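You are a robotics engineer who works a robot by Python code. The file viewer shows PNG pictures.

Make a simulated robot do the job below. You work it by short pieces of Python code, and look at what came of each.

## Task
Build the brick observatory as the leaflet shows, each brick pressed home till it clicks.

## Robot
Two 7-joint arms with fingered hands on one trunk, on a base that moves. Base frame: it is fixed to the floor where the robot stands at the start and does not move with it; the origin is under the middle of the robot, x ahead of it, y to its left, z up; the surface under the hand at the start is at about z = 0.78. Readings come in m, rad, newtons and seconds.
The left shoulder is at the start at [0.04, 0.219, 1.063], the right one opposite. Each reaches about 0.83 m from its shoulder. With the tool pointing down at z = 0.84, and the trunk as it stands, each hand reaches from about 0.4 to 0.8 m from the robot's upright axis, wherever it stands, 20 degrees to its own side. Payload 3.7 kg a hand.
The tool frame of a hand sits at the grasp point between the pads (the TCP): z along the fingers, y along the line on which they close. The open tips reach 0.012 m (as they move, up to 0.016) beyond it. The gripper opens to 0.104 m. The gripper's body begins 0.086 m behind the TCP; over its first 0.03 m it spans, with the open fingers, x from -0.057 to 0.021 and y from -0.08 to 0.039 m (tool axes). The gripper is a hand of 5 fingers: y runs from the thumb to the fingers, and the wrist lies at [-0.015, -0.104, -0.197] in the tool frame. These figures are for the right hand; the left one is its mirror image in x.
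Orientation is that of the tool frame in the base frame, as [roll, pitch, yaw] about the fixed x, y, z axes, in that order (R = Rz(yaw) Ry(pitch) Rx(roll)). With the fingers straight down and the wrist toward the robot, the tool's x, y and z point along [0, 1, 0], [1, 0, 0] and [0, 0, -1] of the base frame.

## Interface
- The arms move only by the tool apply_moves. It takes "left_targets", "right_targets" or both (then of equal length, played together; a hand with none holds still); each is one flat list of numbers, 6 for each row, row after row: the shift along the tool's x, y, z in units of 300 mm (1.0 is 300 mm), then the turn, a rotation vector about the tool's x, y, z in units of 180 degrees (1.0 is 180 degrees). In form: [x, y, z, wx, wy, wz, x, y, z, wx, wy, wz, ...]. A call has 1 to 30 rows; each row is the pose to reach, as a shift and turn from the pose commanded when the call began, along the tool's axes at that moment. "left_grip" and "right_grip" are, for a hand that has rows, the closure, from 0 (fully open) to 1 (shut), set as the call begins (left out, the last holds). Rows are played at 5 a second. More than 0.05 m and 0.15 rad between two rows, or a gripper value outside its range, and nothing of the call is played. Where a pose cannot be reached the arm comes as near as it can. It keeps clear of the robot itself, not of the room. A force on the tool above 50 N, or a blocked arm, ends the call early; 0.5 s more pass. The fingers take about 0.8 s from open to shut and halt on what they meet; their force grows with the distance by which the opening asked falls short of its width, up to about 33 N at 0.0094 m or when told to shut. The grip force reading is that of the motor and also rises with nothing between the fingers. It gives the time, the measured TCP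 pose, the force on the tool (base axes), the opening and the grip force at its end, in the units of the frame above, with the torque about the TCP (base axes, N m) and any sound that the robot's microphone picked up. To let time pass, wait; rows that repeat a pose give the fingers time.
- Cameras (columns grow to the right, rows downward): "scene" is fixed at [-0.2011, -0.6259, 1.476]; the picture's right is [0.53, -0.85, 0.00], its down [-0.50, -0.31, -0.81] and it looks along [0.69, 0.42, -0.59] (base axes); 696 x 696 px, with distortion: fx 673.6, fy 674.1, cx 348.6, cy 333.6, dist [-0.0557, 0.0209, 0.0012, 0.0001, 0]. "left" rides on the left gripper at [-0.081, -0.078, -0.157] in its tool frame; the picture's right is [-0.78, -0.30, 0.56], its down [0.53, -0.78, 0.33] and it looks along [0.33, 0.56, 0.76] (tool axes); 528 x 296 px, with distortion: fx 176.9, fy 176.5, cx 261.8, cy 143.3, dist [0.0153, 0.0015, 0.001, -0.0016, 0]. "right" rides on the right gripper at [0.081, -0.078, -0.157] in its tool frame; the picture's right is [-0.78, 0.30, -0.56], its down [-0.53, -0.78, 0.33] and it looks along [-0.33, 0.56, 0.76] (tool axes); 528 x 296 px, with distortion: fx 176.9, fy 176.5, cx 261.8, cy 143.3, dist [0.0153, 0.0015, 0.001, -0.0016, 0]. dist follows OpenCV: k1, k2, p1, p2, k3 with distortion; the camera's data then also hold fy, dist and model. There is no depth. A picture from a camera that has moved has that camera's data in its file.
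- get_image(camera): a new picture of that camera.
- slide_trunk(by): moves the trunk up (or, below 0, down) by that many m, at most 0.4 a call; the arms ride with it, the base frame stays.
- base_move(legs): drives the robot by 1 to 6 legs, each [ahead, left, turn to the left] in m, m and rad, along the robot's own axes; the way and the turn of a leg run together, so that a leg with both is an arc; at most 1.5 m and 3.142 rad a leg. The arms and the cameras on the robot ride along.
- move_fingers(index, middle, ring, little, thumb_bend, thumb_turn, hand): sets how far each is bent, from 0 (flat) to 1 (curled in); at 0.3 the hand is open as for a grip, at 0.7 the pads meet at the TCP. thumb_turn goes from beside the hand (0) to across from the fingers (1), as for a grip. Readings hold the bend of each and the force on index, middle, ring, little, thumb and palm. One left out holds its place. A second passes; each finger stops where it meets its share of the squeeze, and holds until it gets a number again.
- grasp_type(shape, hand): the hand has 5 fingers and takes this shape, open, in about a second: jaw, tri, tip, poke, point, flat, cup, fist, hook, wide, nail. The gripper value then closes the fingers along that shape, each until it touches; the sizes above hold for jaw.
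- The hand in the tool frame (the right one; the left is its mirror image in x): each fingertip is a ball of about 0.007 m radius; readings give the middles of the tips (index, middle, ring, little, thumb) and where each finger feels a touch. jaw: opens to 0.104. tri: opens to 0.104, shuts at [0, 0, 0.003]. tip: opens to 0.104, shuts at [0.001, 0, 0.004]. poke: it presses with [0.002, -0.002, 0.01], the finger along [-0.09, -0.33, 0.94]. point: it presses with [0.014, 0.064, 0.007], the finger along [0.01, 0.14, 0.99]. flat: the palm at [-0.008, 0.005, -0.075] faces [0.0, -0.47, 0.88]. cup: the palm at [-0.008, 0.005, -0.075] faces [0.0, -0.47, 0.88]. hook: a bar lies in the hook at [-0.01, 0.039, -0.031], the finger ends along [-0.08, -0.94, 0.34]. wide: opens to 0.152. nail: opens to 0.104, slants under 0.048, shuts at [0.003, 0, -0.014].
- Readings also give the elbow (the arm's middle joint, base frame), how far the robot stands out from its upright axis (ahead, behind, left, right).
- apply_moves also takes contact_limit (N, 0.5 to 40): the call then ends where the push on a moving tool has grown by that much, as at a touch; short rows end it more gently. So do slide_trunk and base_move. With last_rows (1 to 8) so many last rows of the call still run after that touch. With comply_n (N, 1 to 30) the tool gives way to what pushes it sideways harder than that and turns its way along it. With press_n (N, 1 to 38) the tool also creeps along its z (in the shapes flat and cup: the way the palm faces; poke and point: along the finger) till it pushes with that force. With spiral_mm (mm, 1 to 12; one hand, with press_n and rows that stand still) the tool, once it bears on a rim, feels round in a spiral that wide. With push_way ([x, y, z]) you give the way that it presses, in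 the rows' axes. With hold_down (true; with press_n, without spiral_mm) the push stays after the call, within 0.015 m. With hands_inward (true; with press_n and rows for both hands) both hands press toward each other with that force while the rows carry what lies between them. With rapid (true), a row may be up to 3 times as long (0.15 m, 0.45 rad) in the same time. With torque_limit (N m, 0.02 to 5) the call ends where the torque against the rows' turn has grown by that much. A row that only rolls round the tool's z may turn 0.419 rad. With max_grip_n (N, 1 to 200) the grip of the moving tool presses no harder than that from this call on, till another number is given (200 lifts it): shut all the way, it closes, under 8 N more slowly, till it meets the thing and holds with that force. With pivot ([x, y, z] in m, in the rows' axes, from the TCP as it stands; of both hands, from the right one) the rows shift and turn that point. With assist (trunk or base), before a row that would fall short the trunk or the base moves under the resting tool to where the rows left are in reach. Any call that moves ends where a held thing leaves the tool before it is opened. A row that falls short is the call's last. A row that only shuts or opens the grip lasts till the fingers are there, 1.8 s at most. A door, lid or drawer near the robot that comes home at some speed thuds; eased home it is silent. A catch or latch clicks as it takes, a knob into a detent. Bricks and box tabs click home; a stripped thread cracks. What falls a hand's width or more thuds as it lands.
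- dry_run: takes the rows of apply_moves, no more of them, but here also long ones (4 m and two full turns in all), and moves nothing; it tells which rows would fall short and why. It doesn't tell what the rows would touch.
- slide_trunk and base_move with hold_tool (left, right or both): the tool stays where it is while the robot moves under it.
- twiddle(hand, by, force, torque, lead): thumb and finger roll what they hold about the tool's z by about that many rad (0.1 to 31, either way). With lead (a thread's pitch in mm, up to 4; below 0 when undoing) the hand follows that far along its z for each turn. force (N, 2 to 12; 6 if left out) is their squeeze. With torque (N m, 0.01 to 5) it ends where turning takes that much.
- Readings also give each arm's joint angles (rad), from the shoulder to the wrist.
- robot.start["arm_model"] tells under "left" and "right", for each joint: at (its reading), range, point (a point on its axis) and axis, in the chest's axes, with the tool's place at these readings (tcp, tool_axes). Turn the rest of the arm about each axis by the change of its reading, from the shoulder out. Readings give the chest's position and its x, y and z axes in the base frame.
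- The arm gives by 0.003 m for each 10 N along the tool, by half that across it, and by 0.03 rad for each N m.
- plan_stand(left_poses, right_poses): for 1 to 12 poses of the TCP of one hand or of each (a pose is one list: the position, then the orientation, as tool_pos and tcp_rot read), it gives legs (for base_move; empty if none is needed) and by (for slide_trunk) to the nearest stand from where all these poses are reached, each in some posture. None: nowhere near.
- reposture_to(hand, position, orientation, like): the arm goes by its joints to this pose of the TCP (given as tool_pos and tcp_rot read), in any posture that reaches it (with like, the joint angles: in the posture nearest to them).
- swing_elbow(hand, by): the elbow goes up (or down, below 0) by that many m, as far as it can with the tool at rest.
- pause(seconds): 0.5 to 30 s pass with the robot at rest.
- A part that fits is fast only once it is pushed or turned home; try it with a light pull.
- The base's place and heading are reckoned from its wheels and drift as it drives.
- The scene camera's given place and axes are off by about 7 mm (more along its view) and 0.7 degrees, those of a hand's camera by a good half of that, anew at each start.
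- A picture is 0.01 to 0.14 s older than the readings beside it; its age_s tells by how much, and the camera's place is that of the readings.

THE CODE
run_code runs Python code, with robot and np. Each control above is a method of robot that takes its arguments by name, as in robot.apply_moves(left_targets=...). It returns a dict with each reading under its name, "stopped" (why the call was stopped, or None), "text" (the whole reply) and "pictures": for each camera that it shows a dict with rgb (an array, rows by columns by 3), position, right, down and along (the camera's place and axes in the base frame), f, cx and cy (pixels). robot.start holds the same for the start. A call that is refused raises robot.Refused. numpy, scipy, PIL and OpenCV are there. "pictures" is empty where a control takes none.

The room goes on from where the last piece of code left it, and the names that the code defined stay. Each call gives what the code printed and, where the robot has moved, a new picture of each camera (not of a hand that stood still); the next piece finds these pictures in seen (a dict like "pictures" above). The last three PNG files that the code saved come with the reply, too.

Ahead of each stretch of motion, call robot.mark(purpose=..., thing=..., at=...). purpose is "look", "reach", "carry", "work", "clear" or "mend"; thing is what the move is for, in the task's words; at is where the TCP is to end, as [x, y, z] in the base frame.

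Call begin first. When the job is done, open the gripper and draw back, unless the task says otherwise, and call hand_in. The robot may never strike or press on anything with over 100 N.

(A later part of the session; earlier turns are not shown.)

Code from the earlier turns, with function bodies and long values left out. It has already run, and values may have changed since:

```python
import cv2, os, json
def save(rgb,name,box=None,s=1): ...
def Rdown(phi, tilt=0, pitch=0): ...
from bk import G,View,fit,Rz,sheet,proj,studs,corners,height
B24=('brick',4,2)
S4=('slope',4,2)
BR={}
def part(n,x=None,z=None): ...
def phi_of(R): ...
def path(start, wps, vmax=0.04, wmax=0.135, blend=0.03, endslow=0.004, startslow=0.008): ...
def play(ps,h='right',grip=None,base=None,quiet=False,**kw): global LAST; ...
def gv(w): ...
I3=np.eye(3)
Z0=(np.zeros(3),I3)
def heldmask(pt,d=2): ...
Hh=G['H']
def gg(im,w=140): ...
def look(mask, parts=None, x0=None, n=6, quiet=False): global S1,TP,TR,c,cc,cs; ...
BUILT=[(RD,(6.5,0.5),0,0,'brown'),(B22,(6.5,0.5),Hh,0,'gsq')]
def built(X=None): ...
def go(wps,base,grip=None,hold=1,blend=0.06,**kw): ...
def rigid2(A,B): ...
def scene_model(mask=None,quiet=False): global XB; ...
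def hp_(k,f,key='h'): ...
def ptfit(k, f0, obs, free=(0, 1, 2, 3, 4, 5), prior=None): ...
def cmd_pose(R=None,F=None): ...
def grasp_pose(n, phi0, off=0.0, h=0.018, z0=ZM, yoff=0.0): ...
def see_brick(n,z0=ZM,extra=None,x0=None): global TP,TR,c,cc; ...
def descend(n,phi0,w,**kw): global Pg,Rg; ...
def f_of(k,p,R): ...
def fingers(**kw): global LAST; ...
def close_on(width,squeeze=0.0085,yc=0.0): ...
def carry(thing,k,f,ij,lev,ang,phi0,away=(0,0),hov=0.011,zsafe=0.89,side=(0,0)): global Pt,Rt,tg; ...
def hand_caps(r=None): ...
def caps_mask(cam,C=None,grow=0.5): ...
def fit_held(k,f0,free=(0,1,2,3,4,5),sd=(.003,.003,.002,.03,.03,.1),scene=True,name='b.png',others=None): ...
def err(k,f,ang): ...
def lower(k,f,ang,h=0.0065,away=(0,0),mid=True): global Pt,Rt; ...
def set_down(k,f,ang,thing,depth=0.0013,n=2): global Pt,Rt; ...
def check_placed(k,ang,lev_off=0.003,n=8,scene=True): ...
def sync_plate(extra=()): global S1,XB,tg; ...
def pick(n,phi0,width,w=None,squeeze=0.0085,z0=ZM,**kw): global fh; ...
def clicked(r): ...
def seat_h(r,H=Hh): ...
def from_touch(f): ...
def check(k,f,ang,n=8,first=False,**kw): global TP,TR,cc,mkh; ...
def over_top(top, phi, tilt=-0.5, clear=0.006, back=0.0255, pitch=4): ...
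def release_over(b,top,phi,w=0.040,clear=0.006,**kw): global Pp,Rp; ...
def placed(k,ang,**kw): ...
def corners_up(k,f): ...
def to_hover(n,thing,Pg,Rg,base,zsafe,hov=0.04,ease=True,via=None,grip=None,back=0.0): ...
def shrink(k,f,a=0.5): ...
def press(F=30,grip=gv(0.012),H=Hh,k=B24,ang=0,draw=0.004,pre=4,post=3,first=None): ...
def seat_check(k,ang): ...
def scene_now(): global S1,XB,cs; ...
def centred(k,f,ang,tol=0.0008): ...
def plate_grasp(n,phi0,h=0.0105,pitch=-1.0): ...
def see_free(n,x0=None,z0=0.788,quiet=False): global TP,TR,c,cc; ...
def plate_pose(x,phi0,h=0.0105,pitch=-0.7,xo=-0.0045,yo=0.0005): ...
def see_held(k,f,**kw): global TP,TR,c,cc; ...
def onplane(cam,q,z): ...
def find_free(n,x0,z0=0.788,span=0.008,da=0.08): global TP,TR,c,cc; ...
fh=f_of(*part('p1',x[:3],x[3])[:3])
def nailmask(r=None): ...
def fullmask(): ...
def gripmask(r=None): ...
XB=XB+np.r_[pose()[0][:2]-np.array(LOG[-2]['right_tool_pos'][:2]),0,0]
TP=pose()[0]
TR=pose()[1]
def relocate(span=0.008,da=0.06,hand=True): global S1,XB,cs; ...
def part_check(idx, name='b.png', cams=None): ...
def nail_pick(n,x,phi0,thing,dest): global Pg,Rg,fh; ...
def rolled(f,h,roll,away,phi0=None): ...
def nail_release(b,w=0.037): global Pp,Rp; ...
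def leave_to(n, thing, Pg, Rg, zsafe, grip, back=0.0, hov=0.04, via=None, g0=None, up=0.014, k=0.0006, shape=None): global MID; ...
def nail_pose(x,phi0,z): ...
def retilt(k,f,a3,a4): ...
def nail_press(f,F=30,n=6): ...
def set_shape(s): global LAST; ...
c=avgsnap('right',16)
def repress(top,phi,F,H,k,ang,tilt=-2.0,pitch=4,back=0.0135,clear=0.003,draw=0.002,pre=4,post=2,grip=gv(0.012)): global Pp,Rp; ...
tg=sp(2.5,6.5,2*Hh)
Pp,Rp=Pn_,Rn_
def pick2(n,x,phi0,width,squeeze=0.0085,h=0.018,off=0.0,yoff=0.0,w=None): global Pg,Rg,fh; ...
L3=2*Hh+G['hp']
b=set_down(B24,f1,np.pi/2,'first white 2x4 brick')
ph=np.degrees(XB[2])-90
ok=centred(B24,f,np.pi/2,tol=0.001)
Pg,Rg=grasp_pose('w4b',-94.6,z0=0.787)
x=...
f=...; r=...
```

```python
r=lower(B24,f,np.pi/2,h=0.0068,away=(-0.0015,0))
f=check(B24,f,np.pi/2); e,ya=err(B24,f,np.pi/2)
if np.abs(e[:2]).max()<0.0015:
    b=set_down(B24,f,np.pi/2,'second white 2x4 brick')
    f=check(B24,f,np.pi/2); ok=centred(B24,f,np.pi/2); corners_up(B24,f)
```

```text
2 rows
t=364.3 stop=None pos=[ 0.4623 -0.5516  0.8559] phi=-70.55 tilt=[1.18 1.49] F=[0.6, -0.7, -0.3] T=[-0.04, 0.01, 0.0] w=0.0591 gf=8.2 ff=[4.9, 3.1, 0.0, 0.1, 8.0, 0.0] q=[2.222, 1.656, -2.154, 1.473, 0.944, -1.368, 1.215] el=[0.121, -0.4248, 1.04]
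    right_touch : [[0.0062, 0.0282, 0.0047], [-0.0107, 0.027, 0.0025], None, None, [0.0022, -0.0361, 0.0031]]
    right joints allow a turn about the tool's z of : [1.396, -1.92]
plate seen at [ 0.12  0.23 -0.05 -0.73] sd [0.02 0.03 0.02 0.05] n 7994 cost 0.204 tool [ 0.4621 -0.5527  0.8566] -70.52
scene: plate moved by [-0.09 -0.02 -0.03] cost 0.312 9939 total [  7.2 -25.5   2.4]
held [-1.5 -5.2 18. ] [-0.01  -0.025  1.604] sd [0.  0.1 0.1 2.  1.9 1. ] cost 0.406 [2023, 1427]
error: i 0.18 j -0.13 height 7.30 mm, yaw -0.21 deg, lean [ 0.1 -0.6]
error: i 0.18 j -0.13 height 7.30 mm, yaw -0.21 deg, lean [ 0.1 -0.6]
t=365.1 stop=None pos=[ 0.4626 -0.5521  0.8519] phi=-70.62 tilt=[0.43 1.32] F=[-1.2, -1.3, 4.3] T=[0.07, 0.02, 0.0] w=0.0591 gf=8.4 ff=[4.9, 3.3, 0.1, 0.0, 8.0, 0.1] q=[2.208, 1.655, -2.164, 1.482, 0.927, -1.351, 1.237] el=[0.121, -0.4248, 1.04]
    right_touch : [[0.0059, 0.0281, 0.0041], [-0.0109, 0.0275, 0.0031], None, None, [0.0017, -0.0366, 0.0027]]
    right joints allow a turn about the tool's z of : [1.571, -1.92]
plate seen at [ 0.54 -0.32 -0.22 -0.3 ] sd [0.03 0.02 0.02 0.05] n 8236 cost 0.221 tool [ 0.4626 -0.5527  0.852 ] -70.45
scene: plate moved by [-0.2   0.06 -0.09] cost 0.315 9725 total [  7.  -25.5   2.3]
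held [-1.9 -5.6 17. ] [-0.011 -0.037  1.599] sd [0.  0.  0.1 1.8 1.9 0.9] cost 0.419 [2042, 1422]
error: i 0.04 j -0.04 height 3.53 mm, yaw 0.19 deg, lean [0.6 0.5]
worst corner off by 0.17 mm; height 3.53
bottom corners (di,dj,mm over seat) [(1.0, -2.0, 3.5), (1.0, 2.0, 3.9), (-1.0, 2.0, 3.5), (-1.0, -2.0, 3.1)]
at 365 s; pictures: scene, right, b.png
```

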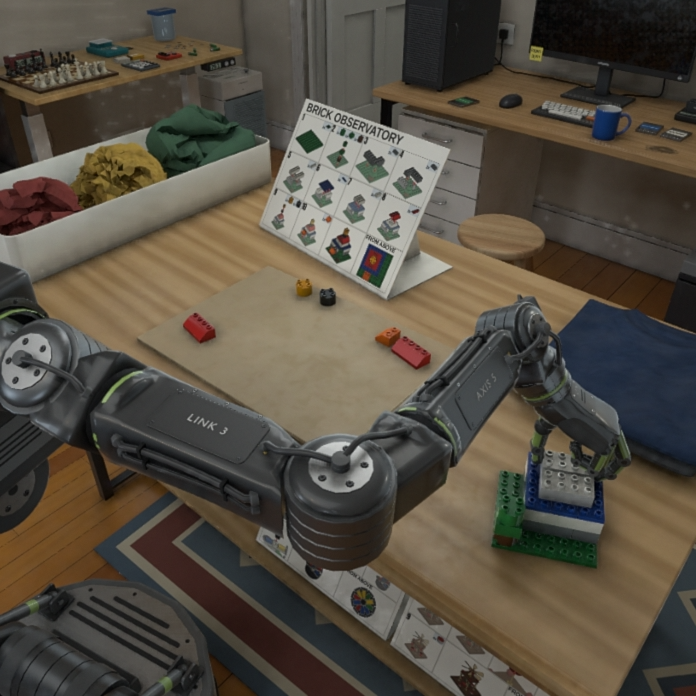

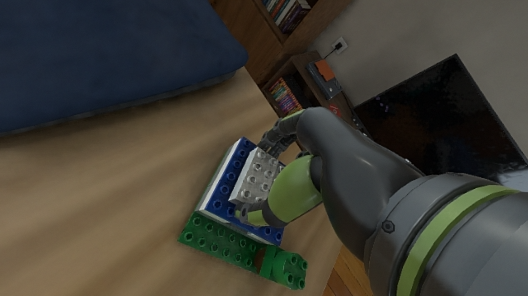

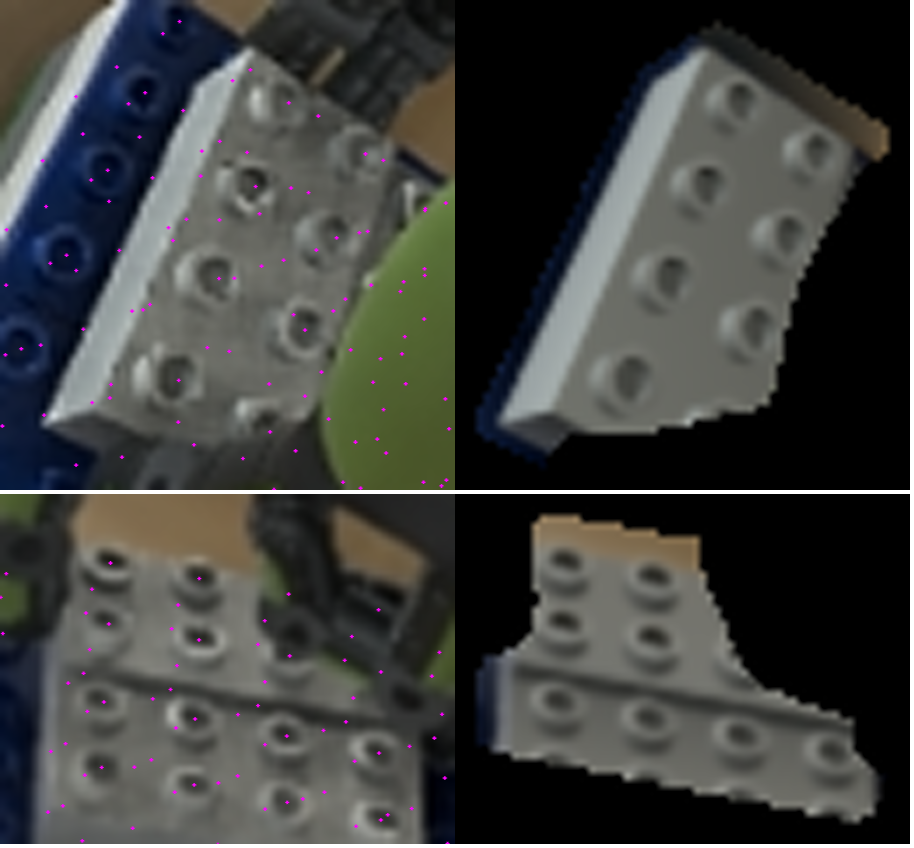

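```python
ph=np.degrees(XB[2])-90
r=release_over(b,tg+[0,0,Hh+0.0035],ph,w=0.072,clear=0.008,back=0.0125,pitch=4,tilt=-2.3)
f=placed(B24,np.pi/2); ok=centred(B24,f,np.pi/2,tol=0.001)
if ok:
    e=TR.T@(Pp-TP); e[2]=0
    r=press(33,k=B24,ang=np.pi/2,draw=0.002,pre=8,post=2,first=e); print('click',clicked(r)); f=seat_check(B24,np.pi/2)
```

```text
t=366.7 stop=None pos=[ 0.4589 -0.5366  0.8776] phi=-72.39 tilt=[ 3.81 -2.24] F=[0.2, 0.3, 0.3] T=[0.04, 0.01, -0.02] w=0.0733 gf=0.0 ff=[0.0, 0.0, 0.0, 0.1, 0.0, 0.1] q=[2.217, 1.604, -2.1, 1.47, 0.983, -1.515, 1.204] el=[0.1296, -0.4239, 1.0516]
    right joints allow a turn about the tool's z of : [1.396, -1.92]
scene: plate moved by [ 0.58 -0.96 -0.15] cost 0.317 9995 total [  7.6 -26.5   2.2]
plate seen at [ 1.06  0.06 -0.05  0.17] sd [0.03 0.04 0.02 0.07] n 5570 cost 0.221 tool [ 0.4571 -0.5379  0.8781] -72.41
held [ 0.9 14.2 42.5] [-0.064  0.027 -1.57 ] sd [0.  0.  0.  1.5 2.  0.9] cost 0.397 [1912, 1939]
error: i 0.01 j 0.08 height 3.31 mm, yaw 0.13 deg, lean [0.7 0.1]
press pose off by [-0.959   1.2991  0.7588] tips [[0.0094, 0.0437, 0.0035], [-0.0087, 0.0429, 0.0038], [0.0002, -0.0448, 0.0032]]
worst corner off by 0.14 mm; height 3.31
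t=369.6 stop=None pos=[ 0.4563 -0.5328  0.8657] phi=-72.47 tilt=[ 2.32 -1.43] F=[-6.8, -3.0, 33.4] T=[-0.28, -0.05, -0.08] w=0.0121 gf=0.0 ff=[22.8, 9.8, 0.0, 0.1, 0.0, 0.1] q=[2.171, 1.613, -2.112, 1.492, 0.963, -1.461, 1.258] el=[0.1314, -0.4224, 1.0497]
    left_mean force : [0.07, 0.23, -0.19]
    right_mean force : [-5.31, -3.61, 29.5]
    right_touch : [[0.0071, 0.01, 0.0102], [-0.0118, 0.009, 0.0099], None, None, None]
    right joints allow a turn about the tool's z of : [1.396, -1.92]
plate seen at [ 0.75  0.61 -0.12  0.4 ] sd [0.03 0.03 0.02 0.06] n 6082 cost 0.193 tool [ 0.4559 -0.5339  0.8658] -72.43
touch over seat [np.float64(0.6), np.float64(1.4)] F in tool [ -7.4   0.8 -33.4] tips [[0.0081, 0.0097, 0.002], [-0.0088, 0.0118, 0.0031], [-0.0002, -0.0142, 0.0034]]
click False
scene: plate moved by [0.04 0.01 0.01] cost 0.316 10049 total [  7.6 -26.4   2.2]
plate seen at [ 0.75  0.63 -0.14  0.49] sd [0.03 0.03 0.02 0.06] n 6454 cost 0.189 tool [ 0.4559 -0.534   0.8658] -72.41
held [ 0.2 16.9 32.9] [-0.042  0.018 -1.569] sd [0.1 0.1 0.1 2.6 2.2 1.2] cost 0.436 [866, 1334]
error: i -0.17 j 0.12 height 0.79 mm, yaw 0.05 deg, lean [0.3 0.2]
bottom corners (di,dj,mm over seat) [(-1.0, 2.0, 0.7), (-1.0, -2.0, 0.6), (1.0, -2.0, 0.8), (1.0, 2.0, 1.0)]
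at 370 s; pictures: scene, right, b.png
```

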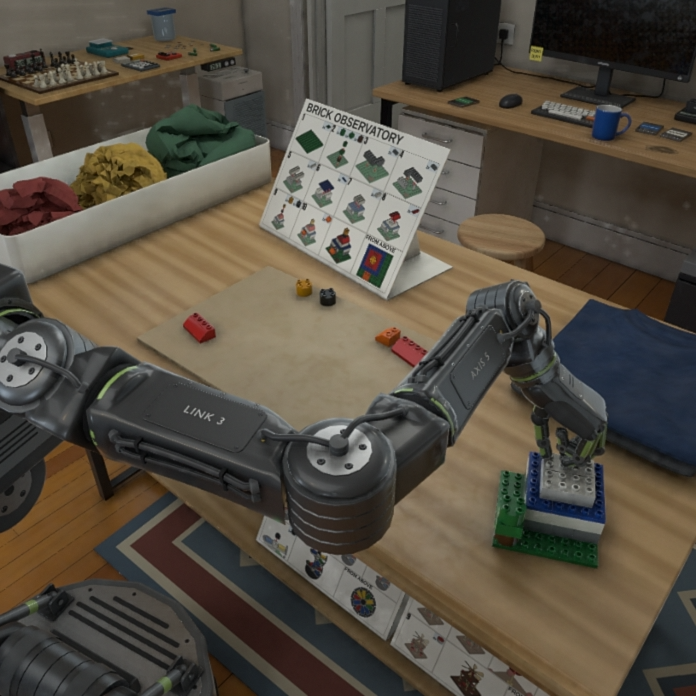

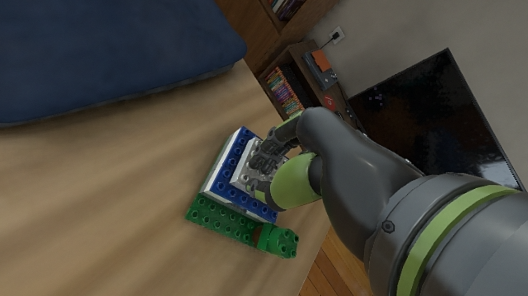

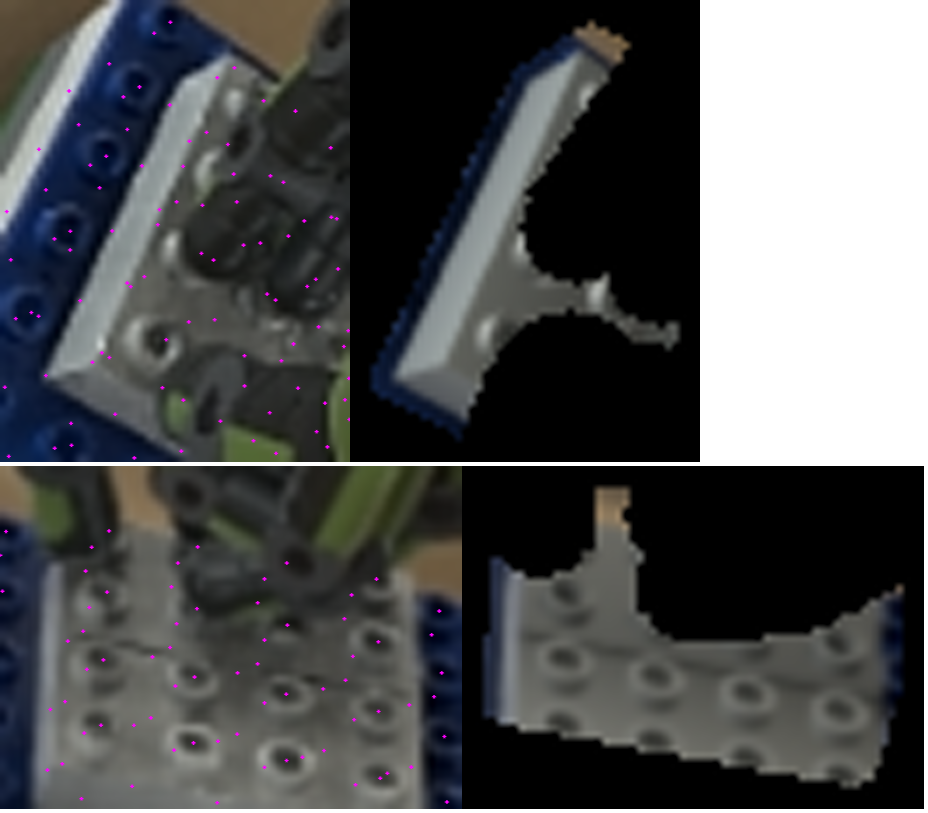

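```python
dn=(Rp.T@[0,0,-1.]).round(4).tolist(); e=np.array([-0.005,0.003,0])
r=play([(e*0.5,I3)]+[(e,I3)]*4,base=Z0,press_n=37,push_way=dn); print('click',clicked(r),Rdown(phi_of(Rp)).T@r['right_wrist_force'])
look(fullmask()|heldmask((B24,TR.T@(tg-TP),TR.T@Rz(XB[2]+np.pi/2)),3),built,n=3); print(seat_h(r)); f=seat_check(B24,np.pi/2)
```

```text
t=371.1 stop=None pos=[ 0.4566 -0.5333  0.8664] phi=-71.99 tilt=[ 2.38 -0.97] F=[-3.8, 5.9, 35.5] T=[-0.27, -0.07, 0.06] w=0.0127 gf=0.0 ff=[22.1, 13.5, 0.0, 0.0, 0.0, 0.1] q=[2.169, 1.623, -2.105, 1.492, 0.965, -1.45, 1.243] el=[0.1272, -0.4217, 1.0474]
    left_mean force : [0.23, -0.21, -0.15]
    right_mean force : [-4.87, 4.54, 36.06]
    right_touch : [[0.0075, 0.0126, 0.0114], [-0.0093, 0.0095, 0.0103], None, None, None]
    right joints allow a turn about the tool's z of : [1.571, -1.92]
    heard : click
click True [ -1.8335  -6.7741 -35.5   ]
plate seen at [ 1.05  0.61 -0.12  0.55] sd [0.03 0.03 0.02 0.06] n 6351 cost 0.202 tool [ 0.455  -0.5342  0.8659] -71.9
[np.float64(-0.6), np.float64(0.9)]
scene: plate moved by [ 0.1  -0.05 -0.  ] cost 0.315 10054 total [  7.7 -26.5   2.2]
plate seen at [ 0.95  0.66 -0.12  0.58] sd [0.03 0.03 0.02 0.06] n 6453 cost 0.203 tool [ 0.4551 -0.5343  0.8659] -71.9
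held [ 0.7 16.7 33.3] [-0.026  0.029 -1.559] sd [0.1 0.1 0.1 2.8 2.3 1.2] cost 0.435 [843, 1341]
error: i -0.10 j -0.13 height 0.47 mm, yaw -0.07 deg, lean [-0.4 -1.1]
bottom corners (di,dj,mm over seat) [(-1.0, 2.0, 0.1), (-1.0, -2.0, 1.2), (1.0, -2.0, 0.8), (1.0, 2.0, -0.2)]
at 371 s; pictures: scene, b.png
```

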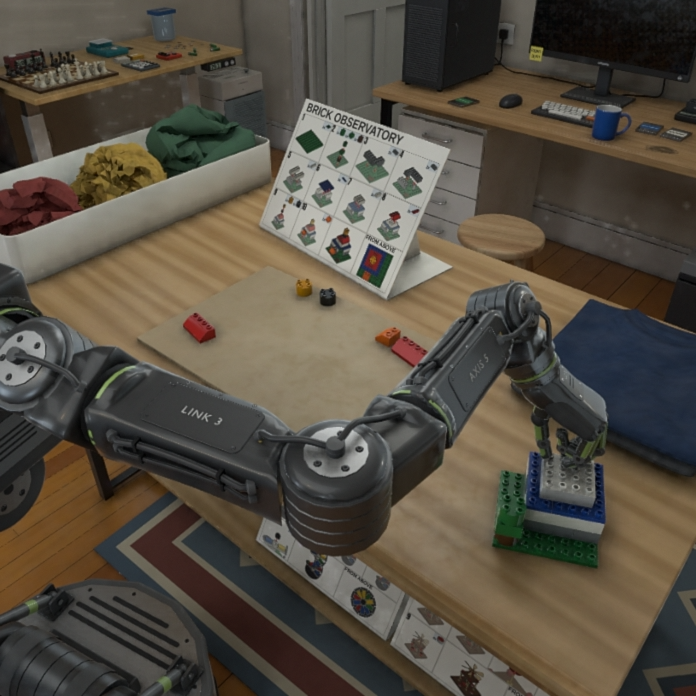

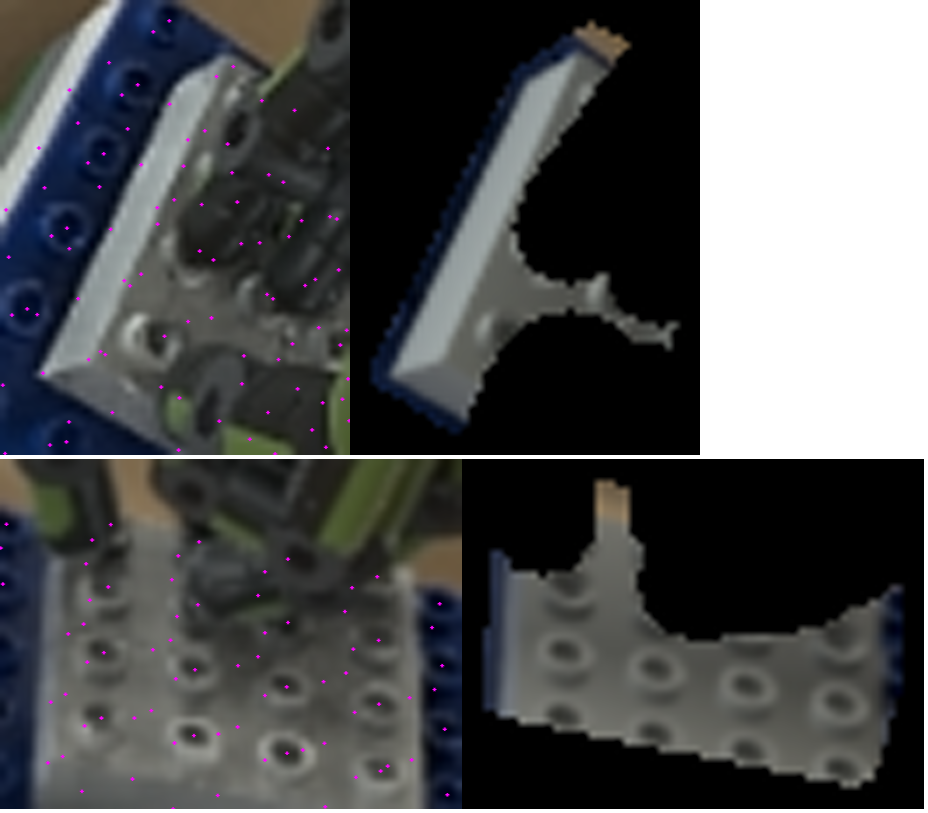

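```python
BUILT.append((B24,(1.5,4.5),L3,np.pi/2,'w4b')); L4=L3+Hh
Pg,Rg=grasp_pose('r1',-109.8,z0=0.787,h=0.015,off=-0.002,yoff=-0.004)
r=leave_to('r1','first red slope',Pg,Rg,0.905,gv(0.071),hov=0.04,back=0.008,up=0.02)
if r is not None and not r['stopped']:
    relocate(hand=False,span=0.008,da=0.04); part_check(len(built())-1); part_check(len(built())-2)
    xo=see_free('or',z0=0.787); save(cv2.resize(gg(c['rgb'],130)[105:260,170:330],None,fx=6,fy=6,interpolation=cv2.INTER_CUBIC),'b.png'); x=see_free('r1',z0=0.787); print(r['right_fingertips'])
```

```text
t=372.4 stop=None pos=[ 0.4496 -0.5291  0.8867] phi=-72.38 tilt=[ 3.76 -2.18] F=[-0.6, -0.1, -0.2] T=[-0.01, 0.01, 0.01] w=0.0127 gf=0.1 ff=[0.0, 0.0, 0.1, 0.0, 0.0, 0.0] q=[2.189, 1.634, -2.028, 1.527, 0.965, -1.566, 1.206] el=[0.1254, -0.4267, 1.0467]
    right joints allow a turn about the tool's z of : [1.571, -2.094]
13 rows
t=376.1 stop=None pos=[ 0.6209 -0.2429  0.8411] phi=-109.77 tilt=[-0.32  0.  ] F=[0.3, -0.5, -0.6] T=[0.0, 0.01, 0.01] w=0.0718 gf=0.1 ff=[0.1, 0.1, 0.0, 0.0, 0.0, 0.0] q=[1.745, 0.606, -2.012, 1.012, 1.421, -1.829, 2.346] el=[0.3733, -0.2465, 1.0923]
    right joints allow a turn about the tool's z of : [0.524, -3.491]
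coarse [ 0.3717  0.     -0.0027  0.    ]
scene: plate moved by [-0.01 -0.   -0.01] cost 0.328 12214 -> total from start [  7.5 -29.5   1.5]
w4b corners [(-1.0, 2.0, 0.3), (-1.0, -2.0, 0.7), (1.0, -2.0, 0.4), (1.0, 2.0, -0.0)] cost 0.238
w4a corners [(-1.0, 2.0, -0.1), (-1.0, -2.0, 0.2), (1.0, -2.0, 0.2), (1.0, 2.0, -0.0)] cost 0.224
or at [ 0.6444 -0.1794  2.9856  0.7866] moved [-0.95  0.26  0.7  -0.37] cost 0.136 n 2008 in tool [ 0.0004 -0.0685  0.0537  0.0053 -0.0001  2.9533]
r1 at [ 0.6228 -0.236  -1.9124  0.7878] moved [-0.73  0.89  0.21  0.81] cost 0.088 n 2176 in tool [-0.0009 -0.0079  0.0528  0.0053 -0.0001  1.5681]
[[0.0086, 0.042, 0.0039], [-0.0086, 0.0437, 0.0044], [-0.0256, -0.0072, -0.0552], [-0.0363, -0.0087, -0.0622], [-0.0003, -0.0439, 0.0023]]
at 376 s; pictures: scene, right, left, c.png, b.png, a.png
```

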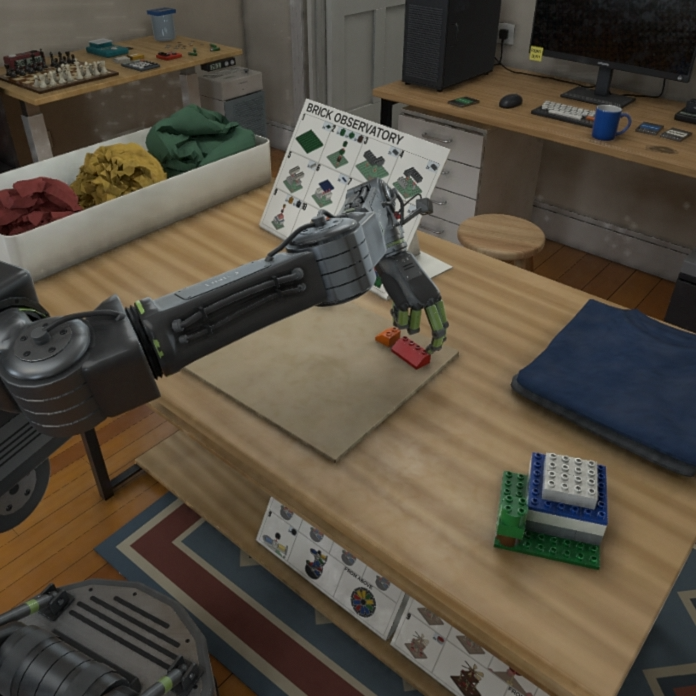

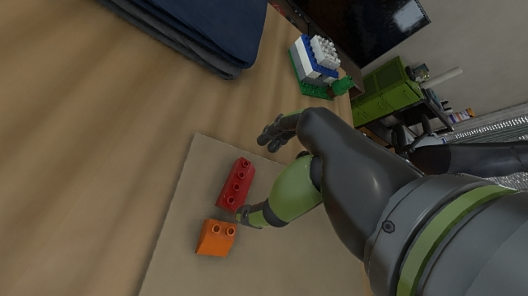

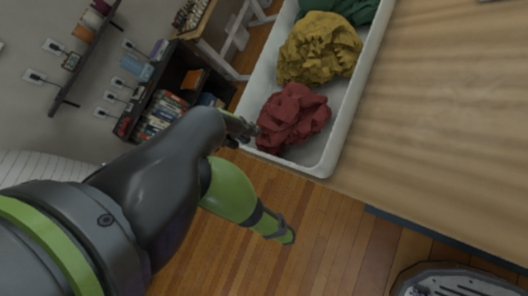

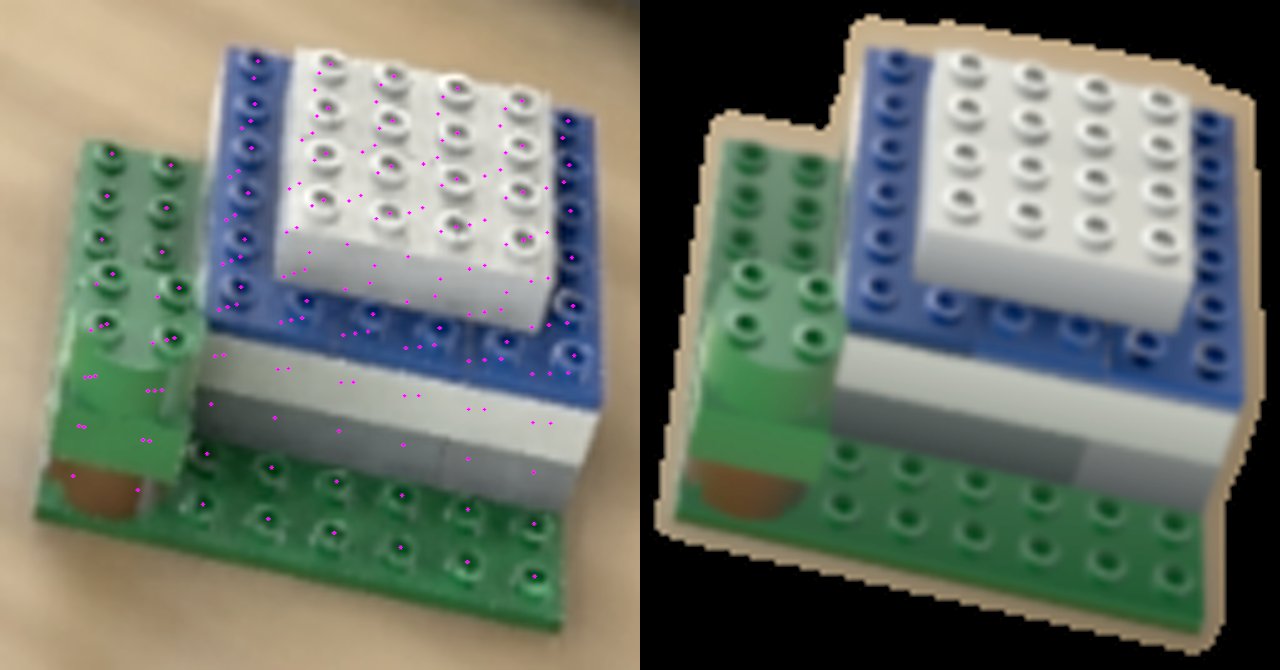

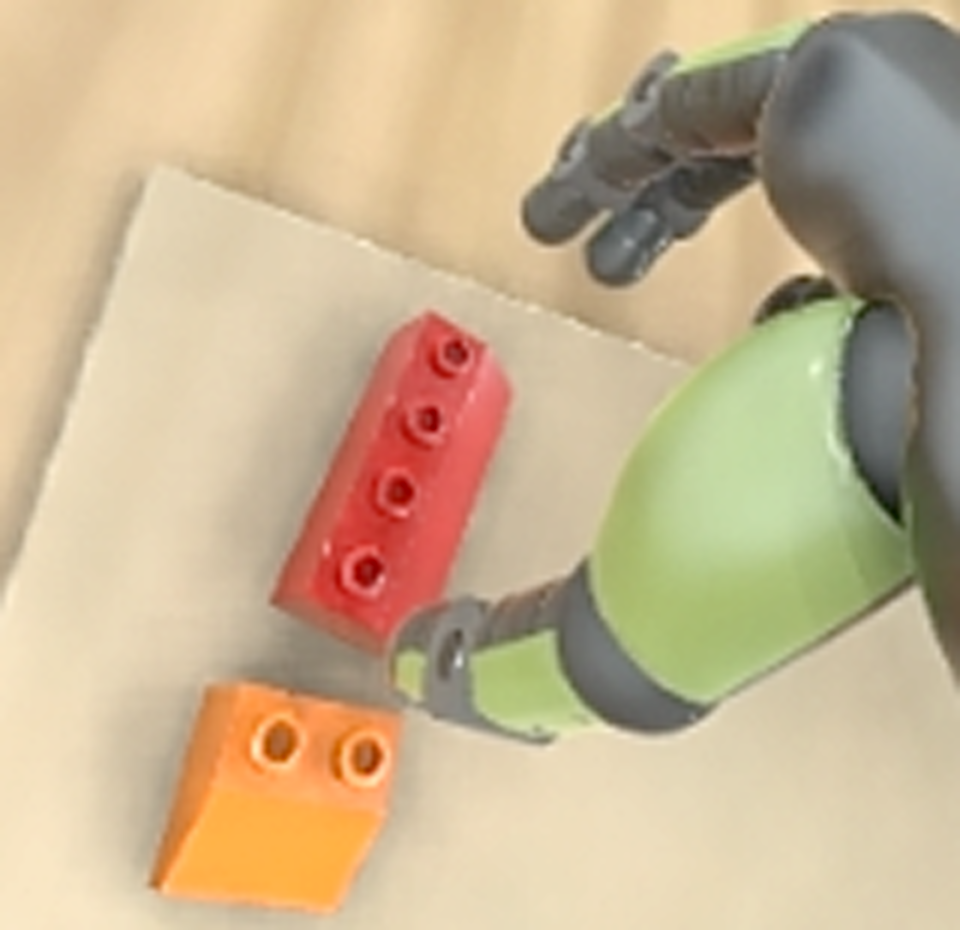

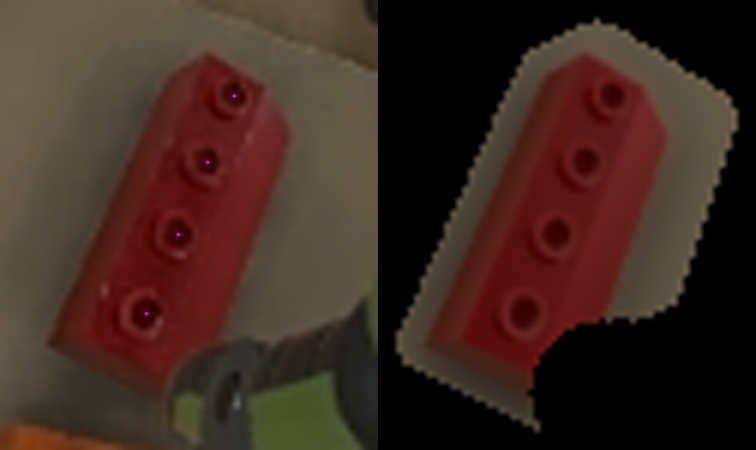

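```python
BR['or']['x']=xo[:3].copy(); BR['r1']['x']=x[:3].copy(); z0=(x[3]*2+xo[3])/3
P1,R1=grasp_pose('r1',-109.8,z0=z0,h=0.0252,off=-0.002,yoff=-0.0061); yv=R1[:,1]
ps=path((TP,TR),[(P1+[0,0,0.008],R1),(P1,R1)],blend=0.006,startslow=0.006,endslow=0.003)+[(P1+yv*d,R1) for d in(0.002,0.007,0.012,0.0138,0.0138,0.011)]
robot.mark(purpose='reach',thing='first red slope, slide it clear of the orange one to get the thumb in',at=(P1+yv*0.011).tolist())
r=play(ps,base=(TP,TR))
x=find_free('r1',np.r_[x[:2]+yv[:2]*0.013,x[2]],z0=z0,span=0.005,da=0.08); BR['r1']['x']=x[:3].copy()
xo=see_free('or',z0=z0); save(cv2.resize(gg(c['rgb'],130)[105:280,160:330],None,fx=6,fy=6,interpolation=cv2.INTER_CUBIC),'b.png')
```

```text
t=378.3 stop=None pos=[ 0.6229 -0.2536  0.8123] phi=-109.59 tilt=[0.03 0.29] F=[-0.2, -0.3, 0.9] T=[0.0, 0.02, -0.03] w=0.0719 gf=0.1 ff=[0.1, 0.0, 0.0, 0.0, 0.0, 0.1] q=[1.703, 0.614, -2.037, 0.998, 1.419, -1.763, 2.351] el=[0.3735, -0.2485, 1.0822]
    right joints allow a turn about the tool's z of : [0.524, -3.491]
r1 at [ 0.6171 -0.2504 -1.9359  0.786 ] moved [-1.35 -0.51 -1.35 -1.39] cost 0.12 n 1977 in tool [-0.0063 -0.0017  0.0263  0.0004 -0.0049  1.5927]
or at [ 0.645  -0.1795  2.989   0.7866] moved [ 0.6  -0.11  0.2  -0.78] cost 0.12 n 2695 in tool [-0.0038 -0.0778  0.0257  0.0004 -0.0049  2.9509]
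at 378 s; pictures: scene, right, a.png, b.png
```

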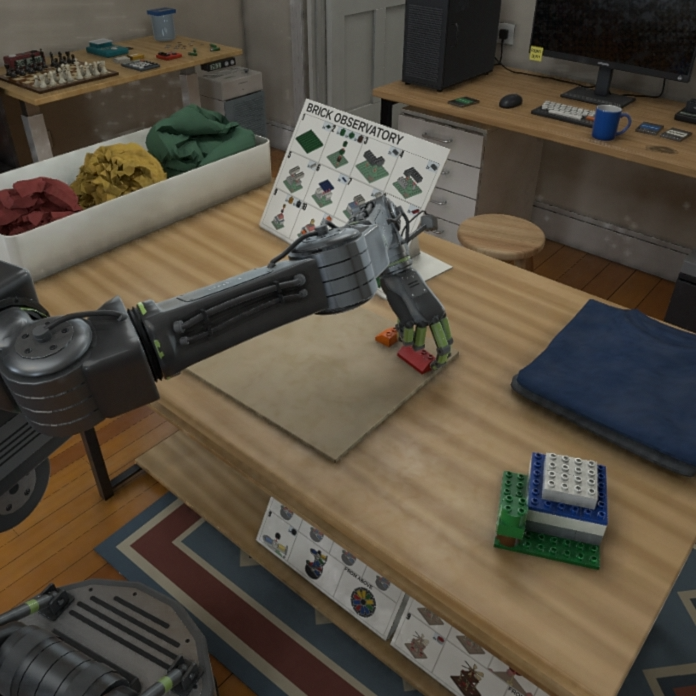

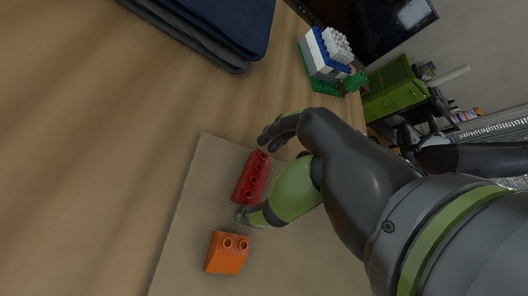

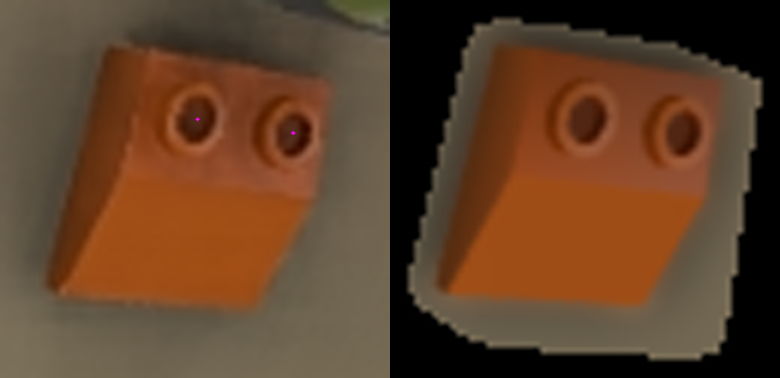

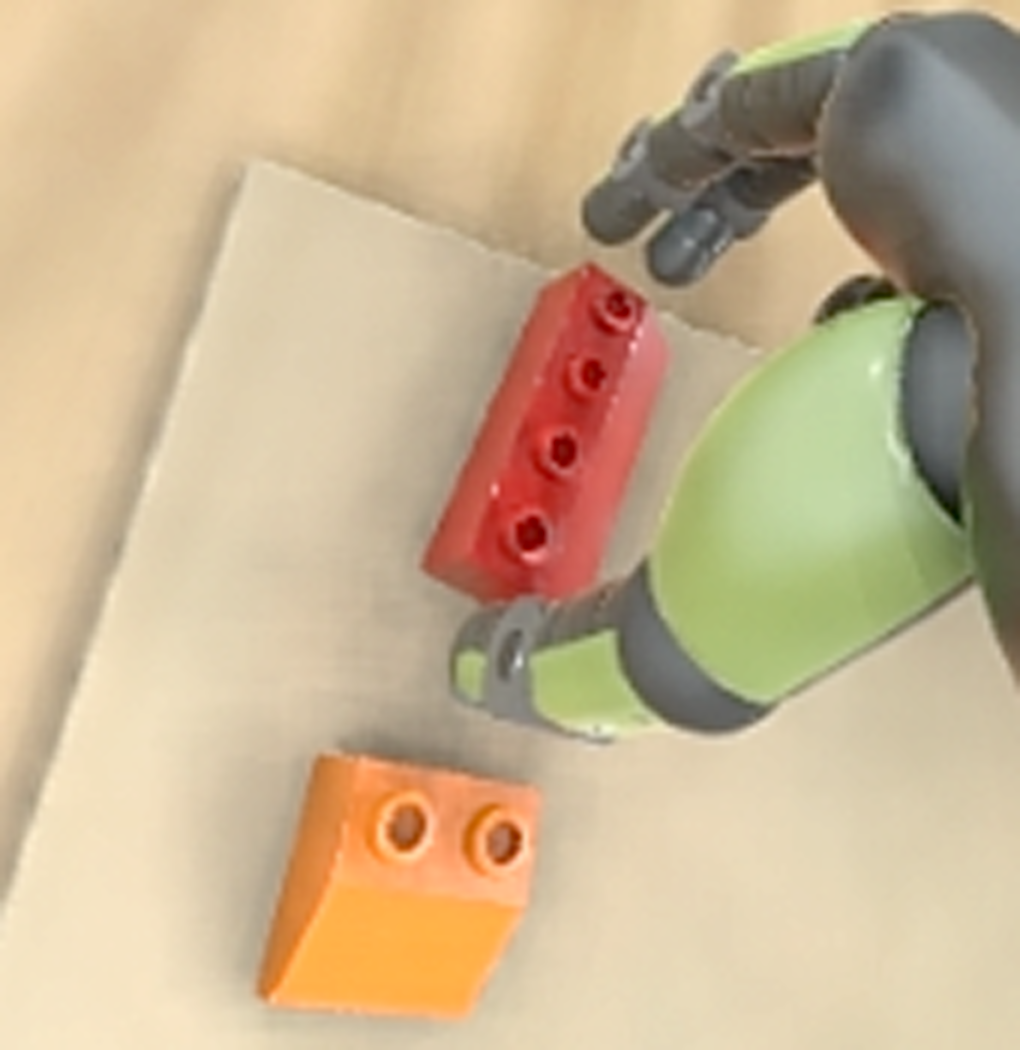

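```python
def pick2(n,x,phi0,width,squeeze=0.0085,h=0.018,off=0.0,yoff=0.0,w=None):
    global fh,Pg,Rg
    BR[n]['x']=x[:3].copy(); Pg,Rg=grasp_pose(n,phi0,off=off,h=h,z0=x[3],yoff=yoff)
    if TP[2]-Pg[2]>0.028: r=go([(Pg+[0,0,0.025],Rg),(Pg,Rg)],(TP,TR),blend=0.012,startslow=0.006,grip=None if w is None else gv(w))
    else: r=play([(Pg+[0,0,(TP[2]-Pg[2])*0.5],Rg),(Pg,Rg),(Pg,Rg)],base=(TP,TR))
    if r is None or r['stopped'] or max(r['right_finger forces'])>1: print('CHECK: contact on the way down'); return False
    x=see_free(n,x0=x,z0=x[3]); fh=f_of(*part(n,x[:3],x[3])[:3]); fh[3:5]=0
    if abs(fh[1]-yoff)>0.003 or abs(fh[2]-h)>0.003: print('CHECK: off place'); return False
    r=close_on(width,squeeze,yc=float(np.clip(fh[1]+0.001,-0.002,0.002))); BR[n]['gone']=True; fh[2]-=0.001
    return r['right_finger forces'][4]>2 and min(r['right_finger forces'][:2])>0.8
def falls(k,f):
    R=hp_(k,f)[2]; d=-Rz(XB[2]).T@(R@[0,-1,0]); return d[:2].round(2)
if pick2('r1',x,-110,0.0631,h=0.016,off=-0.002,yoff=-0.001):
    f=see_held(S4,from_touch(fh)); f=shrink(S4,f,0.7)
    print(f)
```

```text
t=379.0 stop=None pos=[ 0.6205 -0.2518  0.8024] phi=-111.03 tilt=[ 0.38 -0.11] F=[0.2, 0.3, 0.6] T=[0.0, 0.0, -0.01] w=0.0719 gf=0.0 ff=[0.0, 0.0, 0.1, 0.0, 0.0, 0.0] q=[1.679, 0.607, -2.028, 0.983, 1.426, -1.761, 2.37] el=[0.3746, -0.2453, 1.0758]
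    right joints allow a turn about the tool's z of : [0.524, -3.491]
r1 at [ 0.6172 -0.2509 -1.9318  0.7863] moved [ 0.05 -0.47  0.23  0.28] cost 0.124 n 1972 in tool [-0.0032 -0.0006  0.0156 -0.0053  0.0014  1.5646]
t=380.1 stop=None pos=[ 0.6212 -0.252   0.8041] phi=-111.03 tilt=[0.38 0.  ] F=[-0.3, -0.3, 0.8] T=[0.03, -0.02, -0.02] w=0.0592 gf=7.0 ff=[4.2, 3.4, 0.1, 0.1, 7.1, 0.1] q=[1.681, 0.607, -2.03, 0.983, 1.426, -1.761, 2.37] el=[0.3746, -0.2453, 1.0758]
    left_mean force : [-0.1, -0.2, 0.21]
    right_mean force : [-0.4, 0.0, 0.21]
    right_touch : [[0.0057, 0.0298, 0.0041], [-0.0099, 0.0294, 0.004], None, None, [0.0022, -0.0343, 0.0029]]
     [0.49, 0.49, 0.95, 0.96, 0.45, 0.99] [[0.0063, 0.0343, 0.0043], [-0.01, 0.0338, 0.0036], [0.0018, -0.0408, 0.0027]]
held [-1.9 -4.5 14.1] [ 0.004 -0.006  1.594] sd [0.1 0.2 0.2 3.8 4.1 2.4] cost 0.192 [2003]
world [ 0.6208 -0.2477  0.7896] tool [ 0.6209 -0.2527  0.8037]
[-0.0019 -0.0045  0.0141  0.0026 -0.0063  1.5944]
at 380 s; pictures: scene, right, a.png, b.png
```

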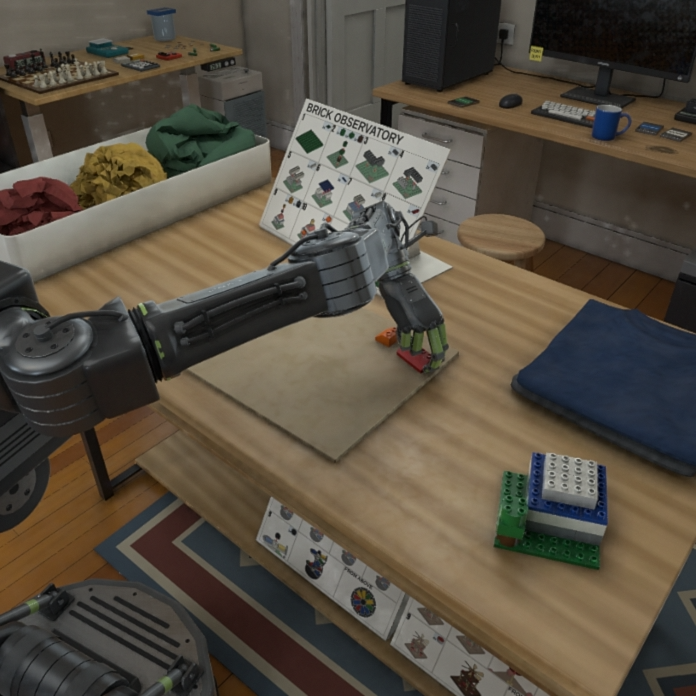

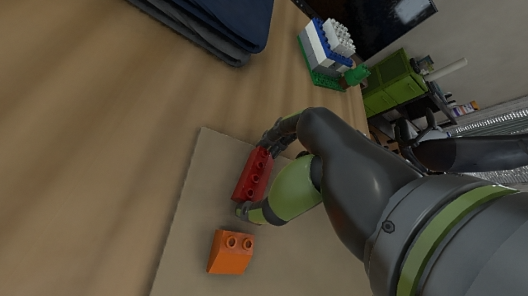

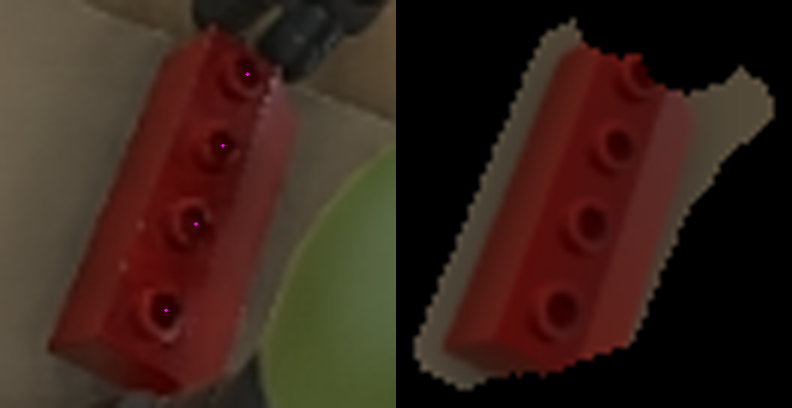

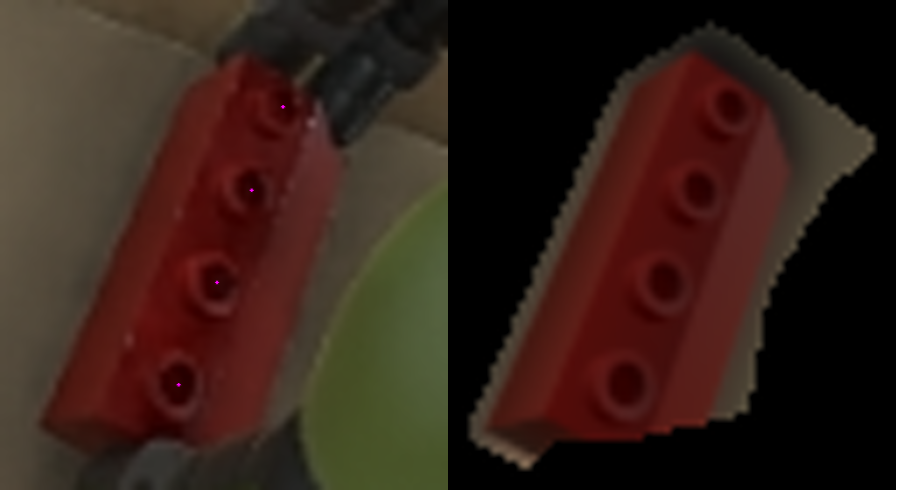

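```python
AB=-np.pi/2; f[2]+=0.0005
r=carry('first red slope',S4,f,(3.5,4.5),L4,AB,-73,hov=0.013,zsafe=0.92)
f=check(S4,f,AB,first=True); corners_up(S4,f); print('falls toward (i,j)',falls(S4,f))
```

```text
16 rows
t=384.4 stop=None pos=[ 0.4324 -0.564   0.8781] phi=-72.12 tilt=[-0.09  0.23] F=[-0.1, -0.1, 0.4] T=[0.02, 0.0, -0.02] w=0.0592 gf=7.6 ff=[3.8, 3.3, 0.0, 0.1, 7.2, 0.0] q=[2.279, 1.744, -2.086, 1.539, 0.857, -1.484, 1.148] el=[0.0974, -0.4247, 1.0258]
    right_touch : [[0.0056, 0.0278, 0.0041], [-0.0104, 0.0278, 0.0035], None, None, [0.002, -0.0349, 0.003]]
    right joints allow a turn about the tool's z of : [1.571, -1.92]
plate seen at [ 0.78  0.17 -0.15  0.92] sd [0.02 0.02 0.02 0.05] n 9718 cost 0.272 tool [ 0.4319 -0.5645  0.8779] -71.99
scene: plate moved by [ 0.04  0.03 -0.03] cost 0.313 9604 total [  7.6 -29.5   1.4]
held [-2.6 -4.5 14.3] [-0.014 -0.046  1.592] sd [0.1 0.1 0.1 2.  2.5 1.2] cost 0.168 [1971, 1454]
error: i 1.10 j -0.84 height 13.21 mm, yaw 0.06 deg, lean [2.  1.6]
bottom corners (di,dj,mm over seat) [(1.1, -2.1, 13.3), (1.1, 1.9, 14.4), (-0.9, 1.9, 13.1), (-0.9, -2.1, 12.0)]
falls toward (i,j) [1. 0.]
at 384 s; pictures: scene, right, b.png
```

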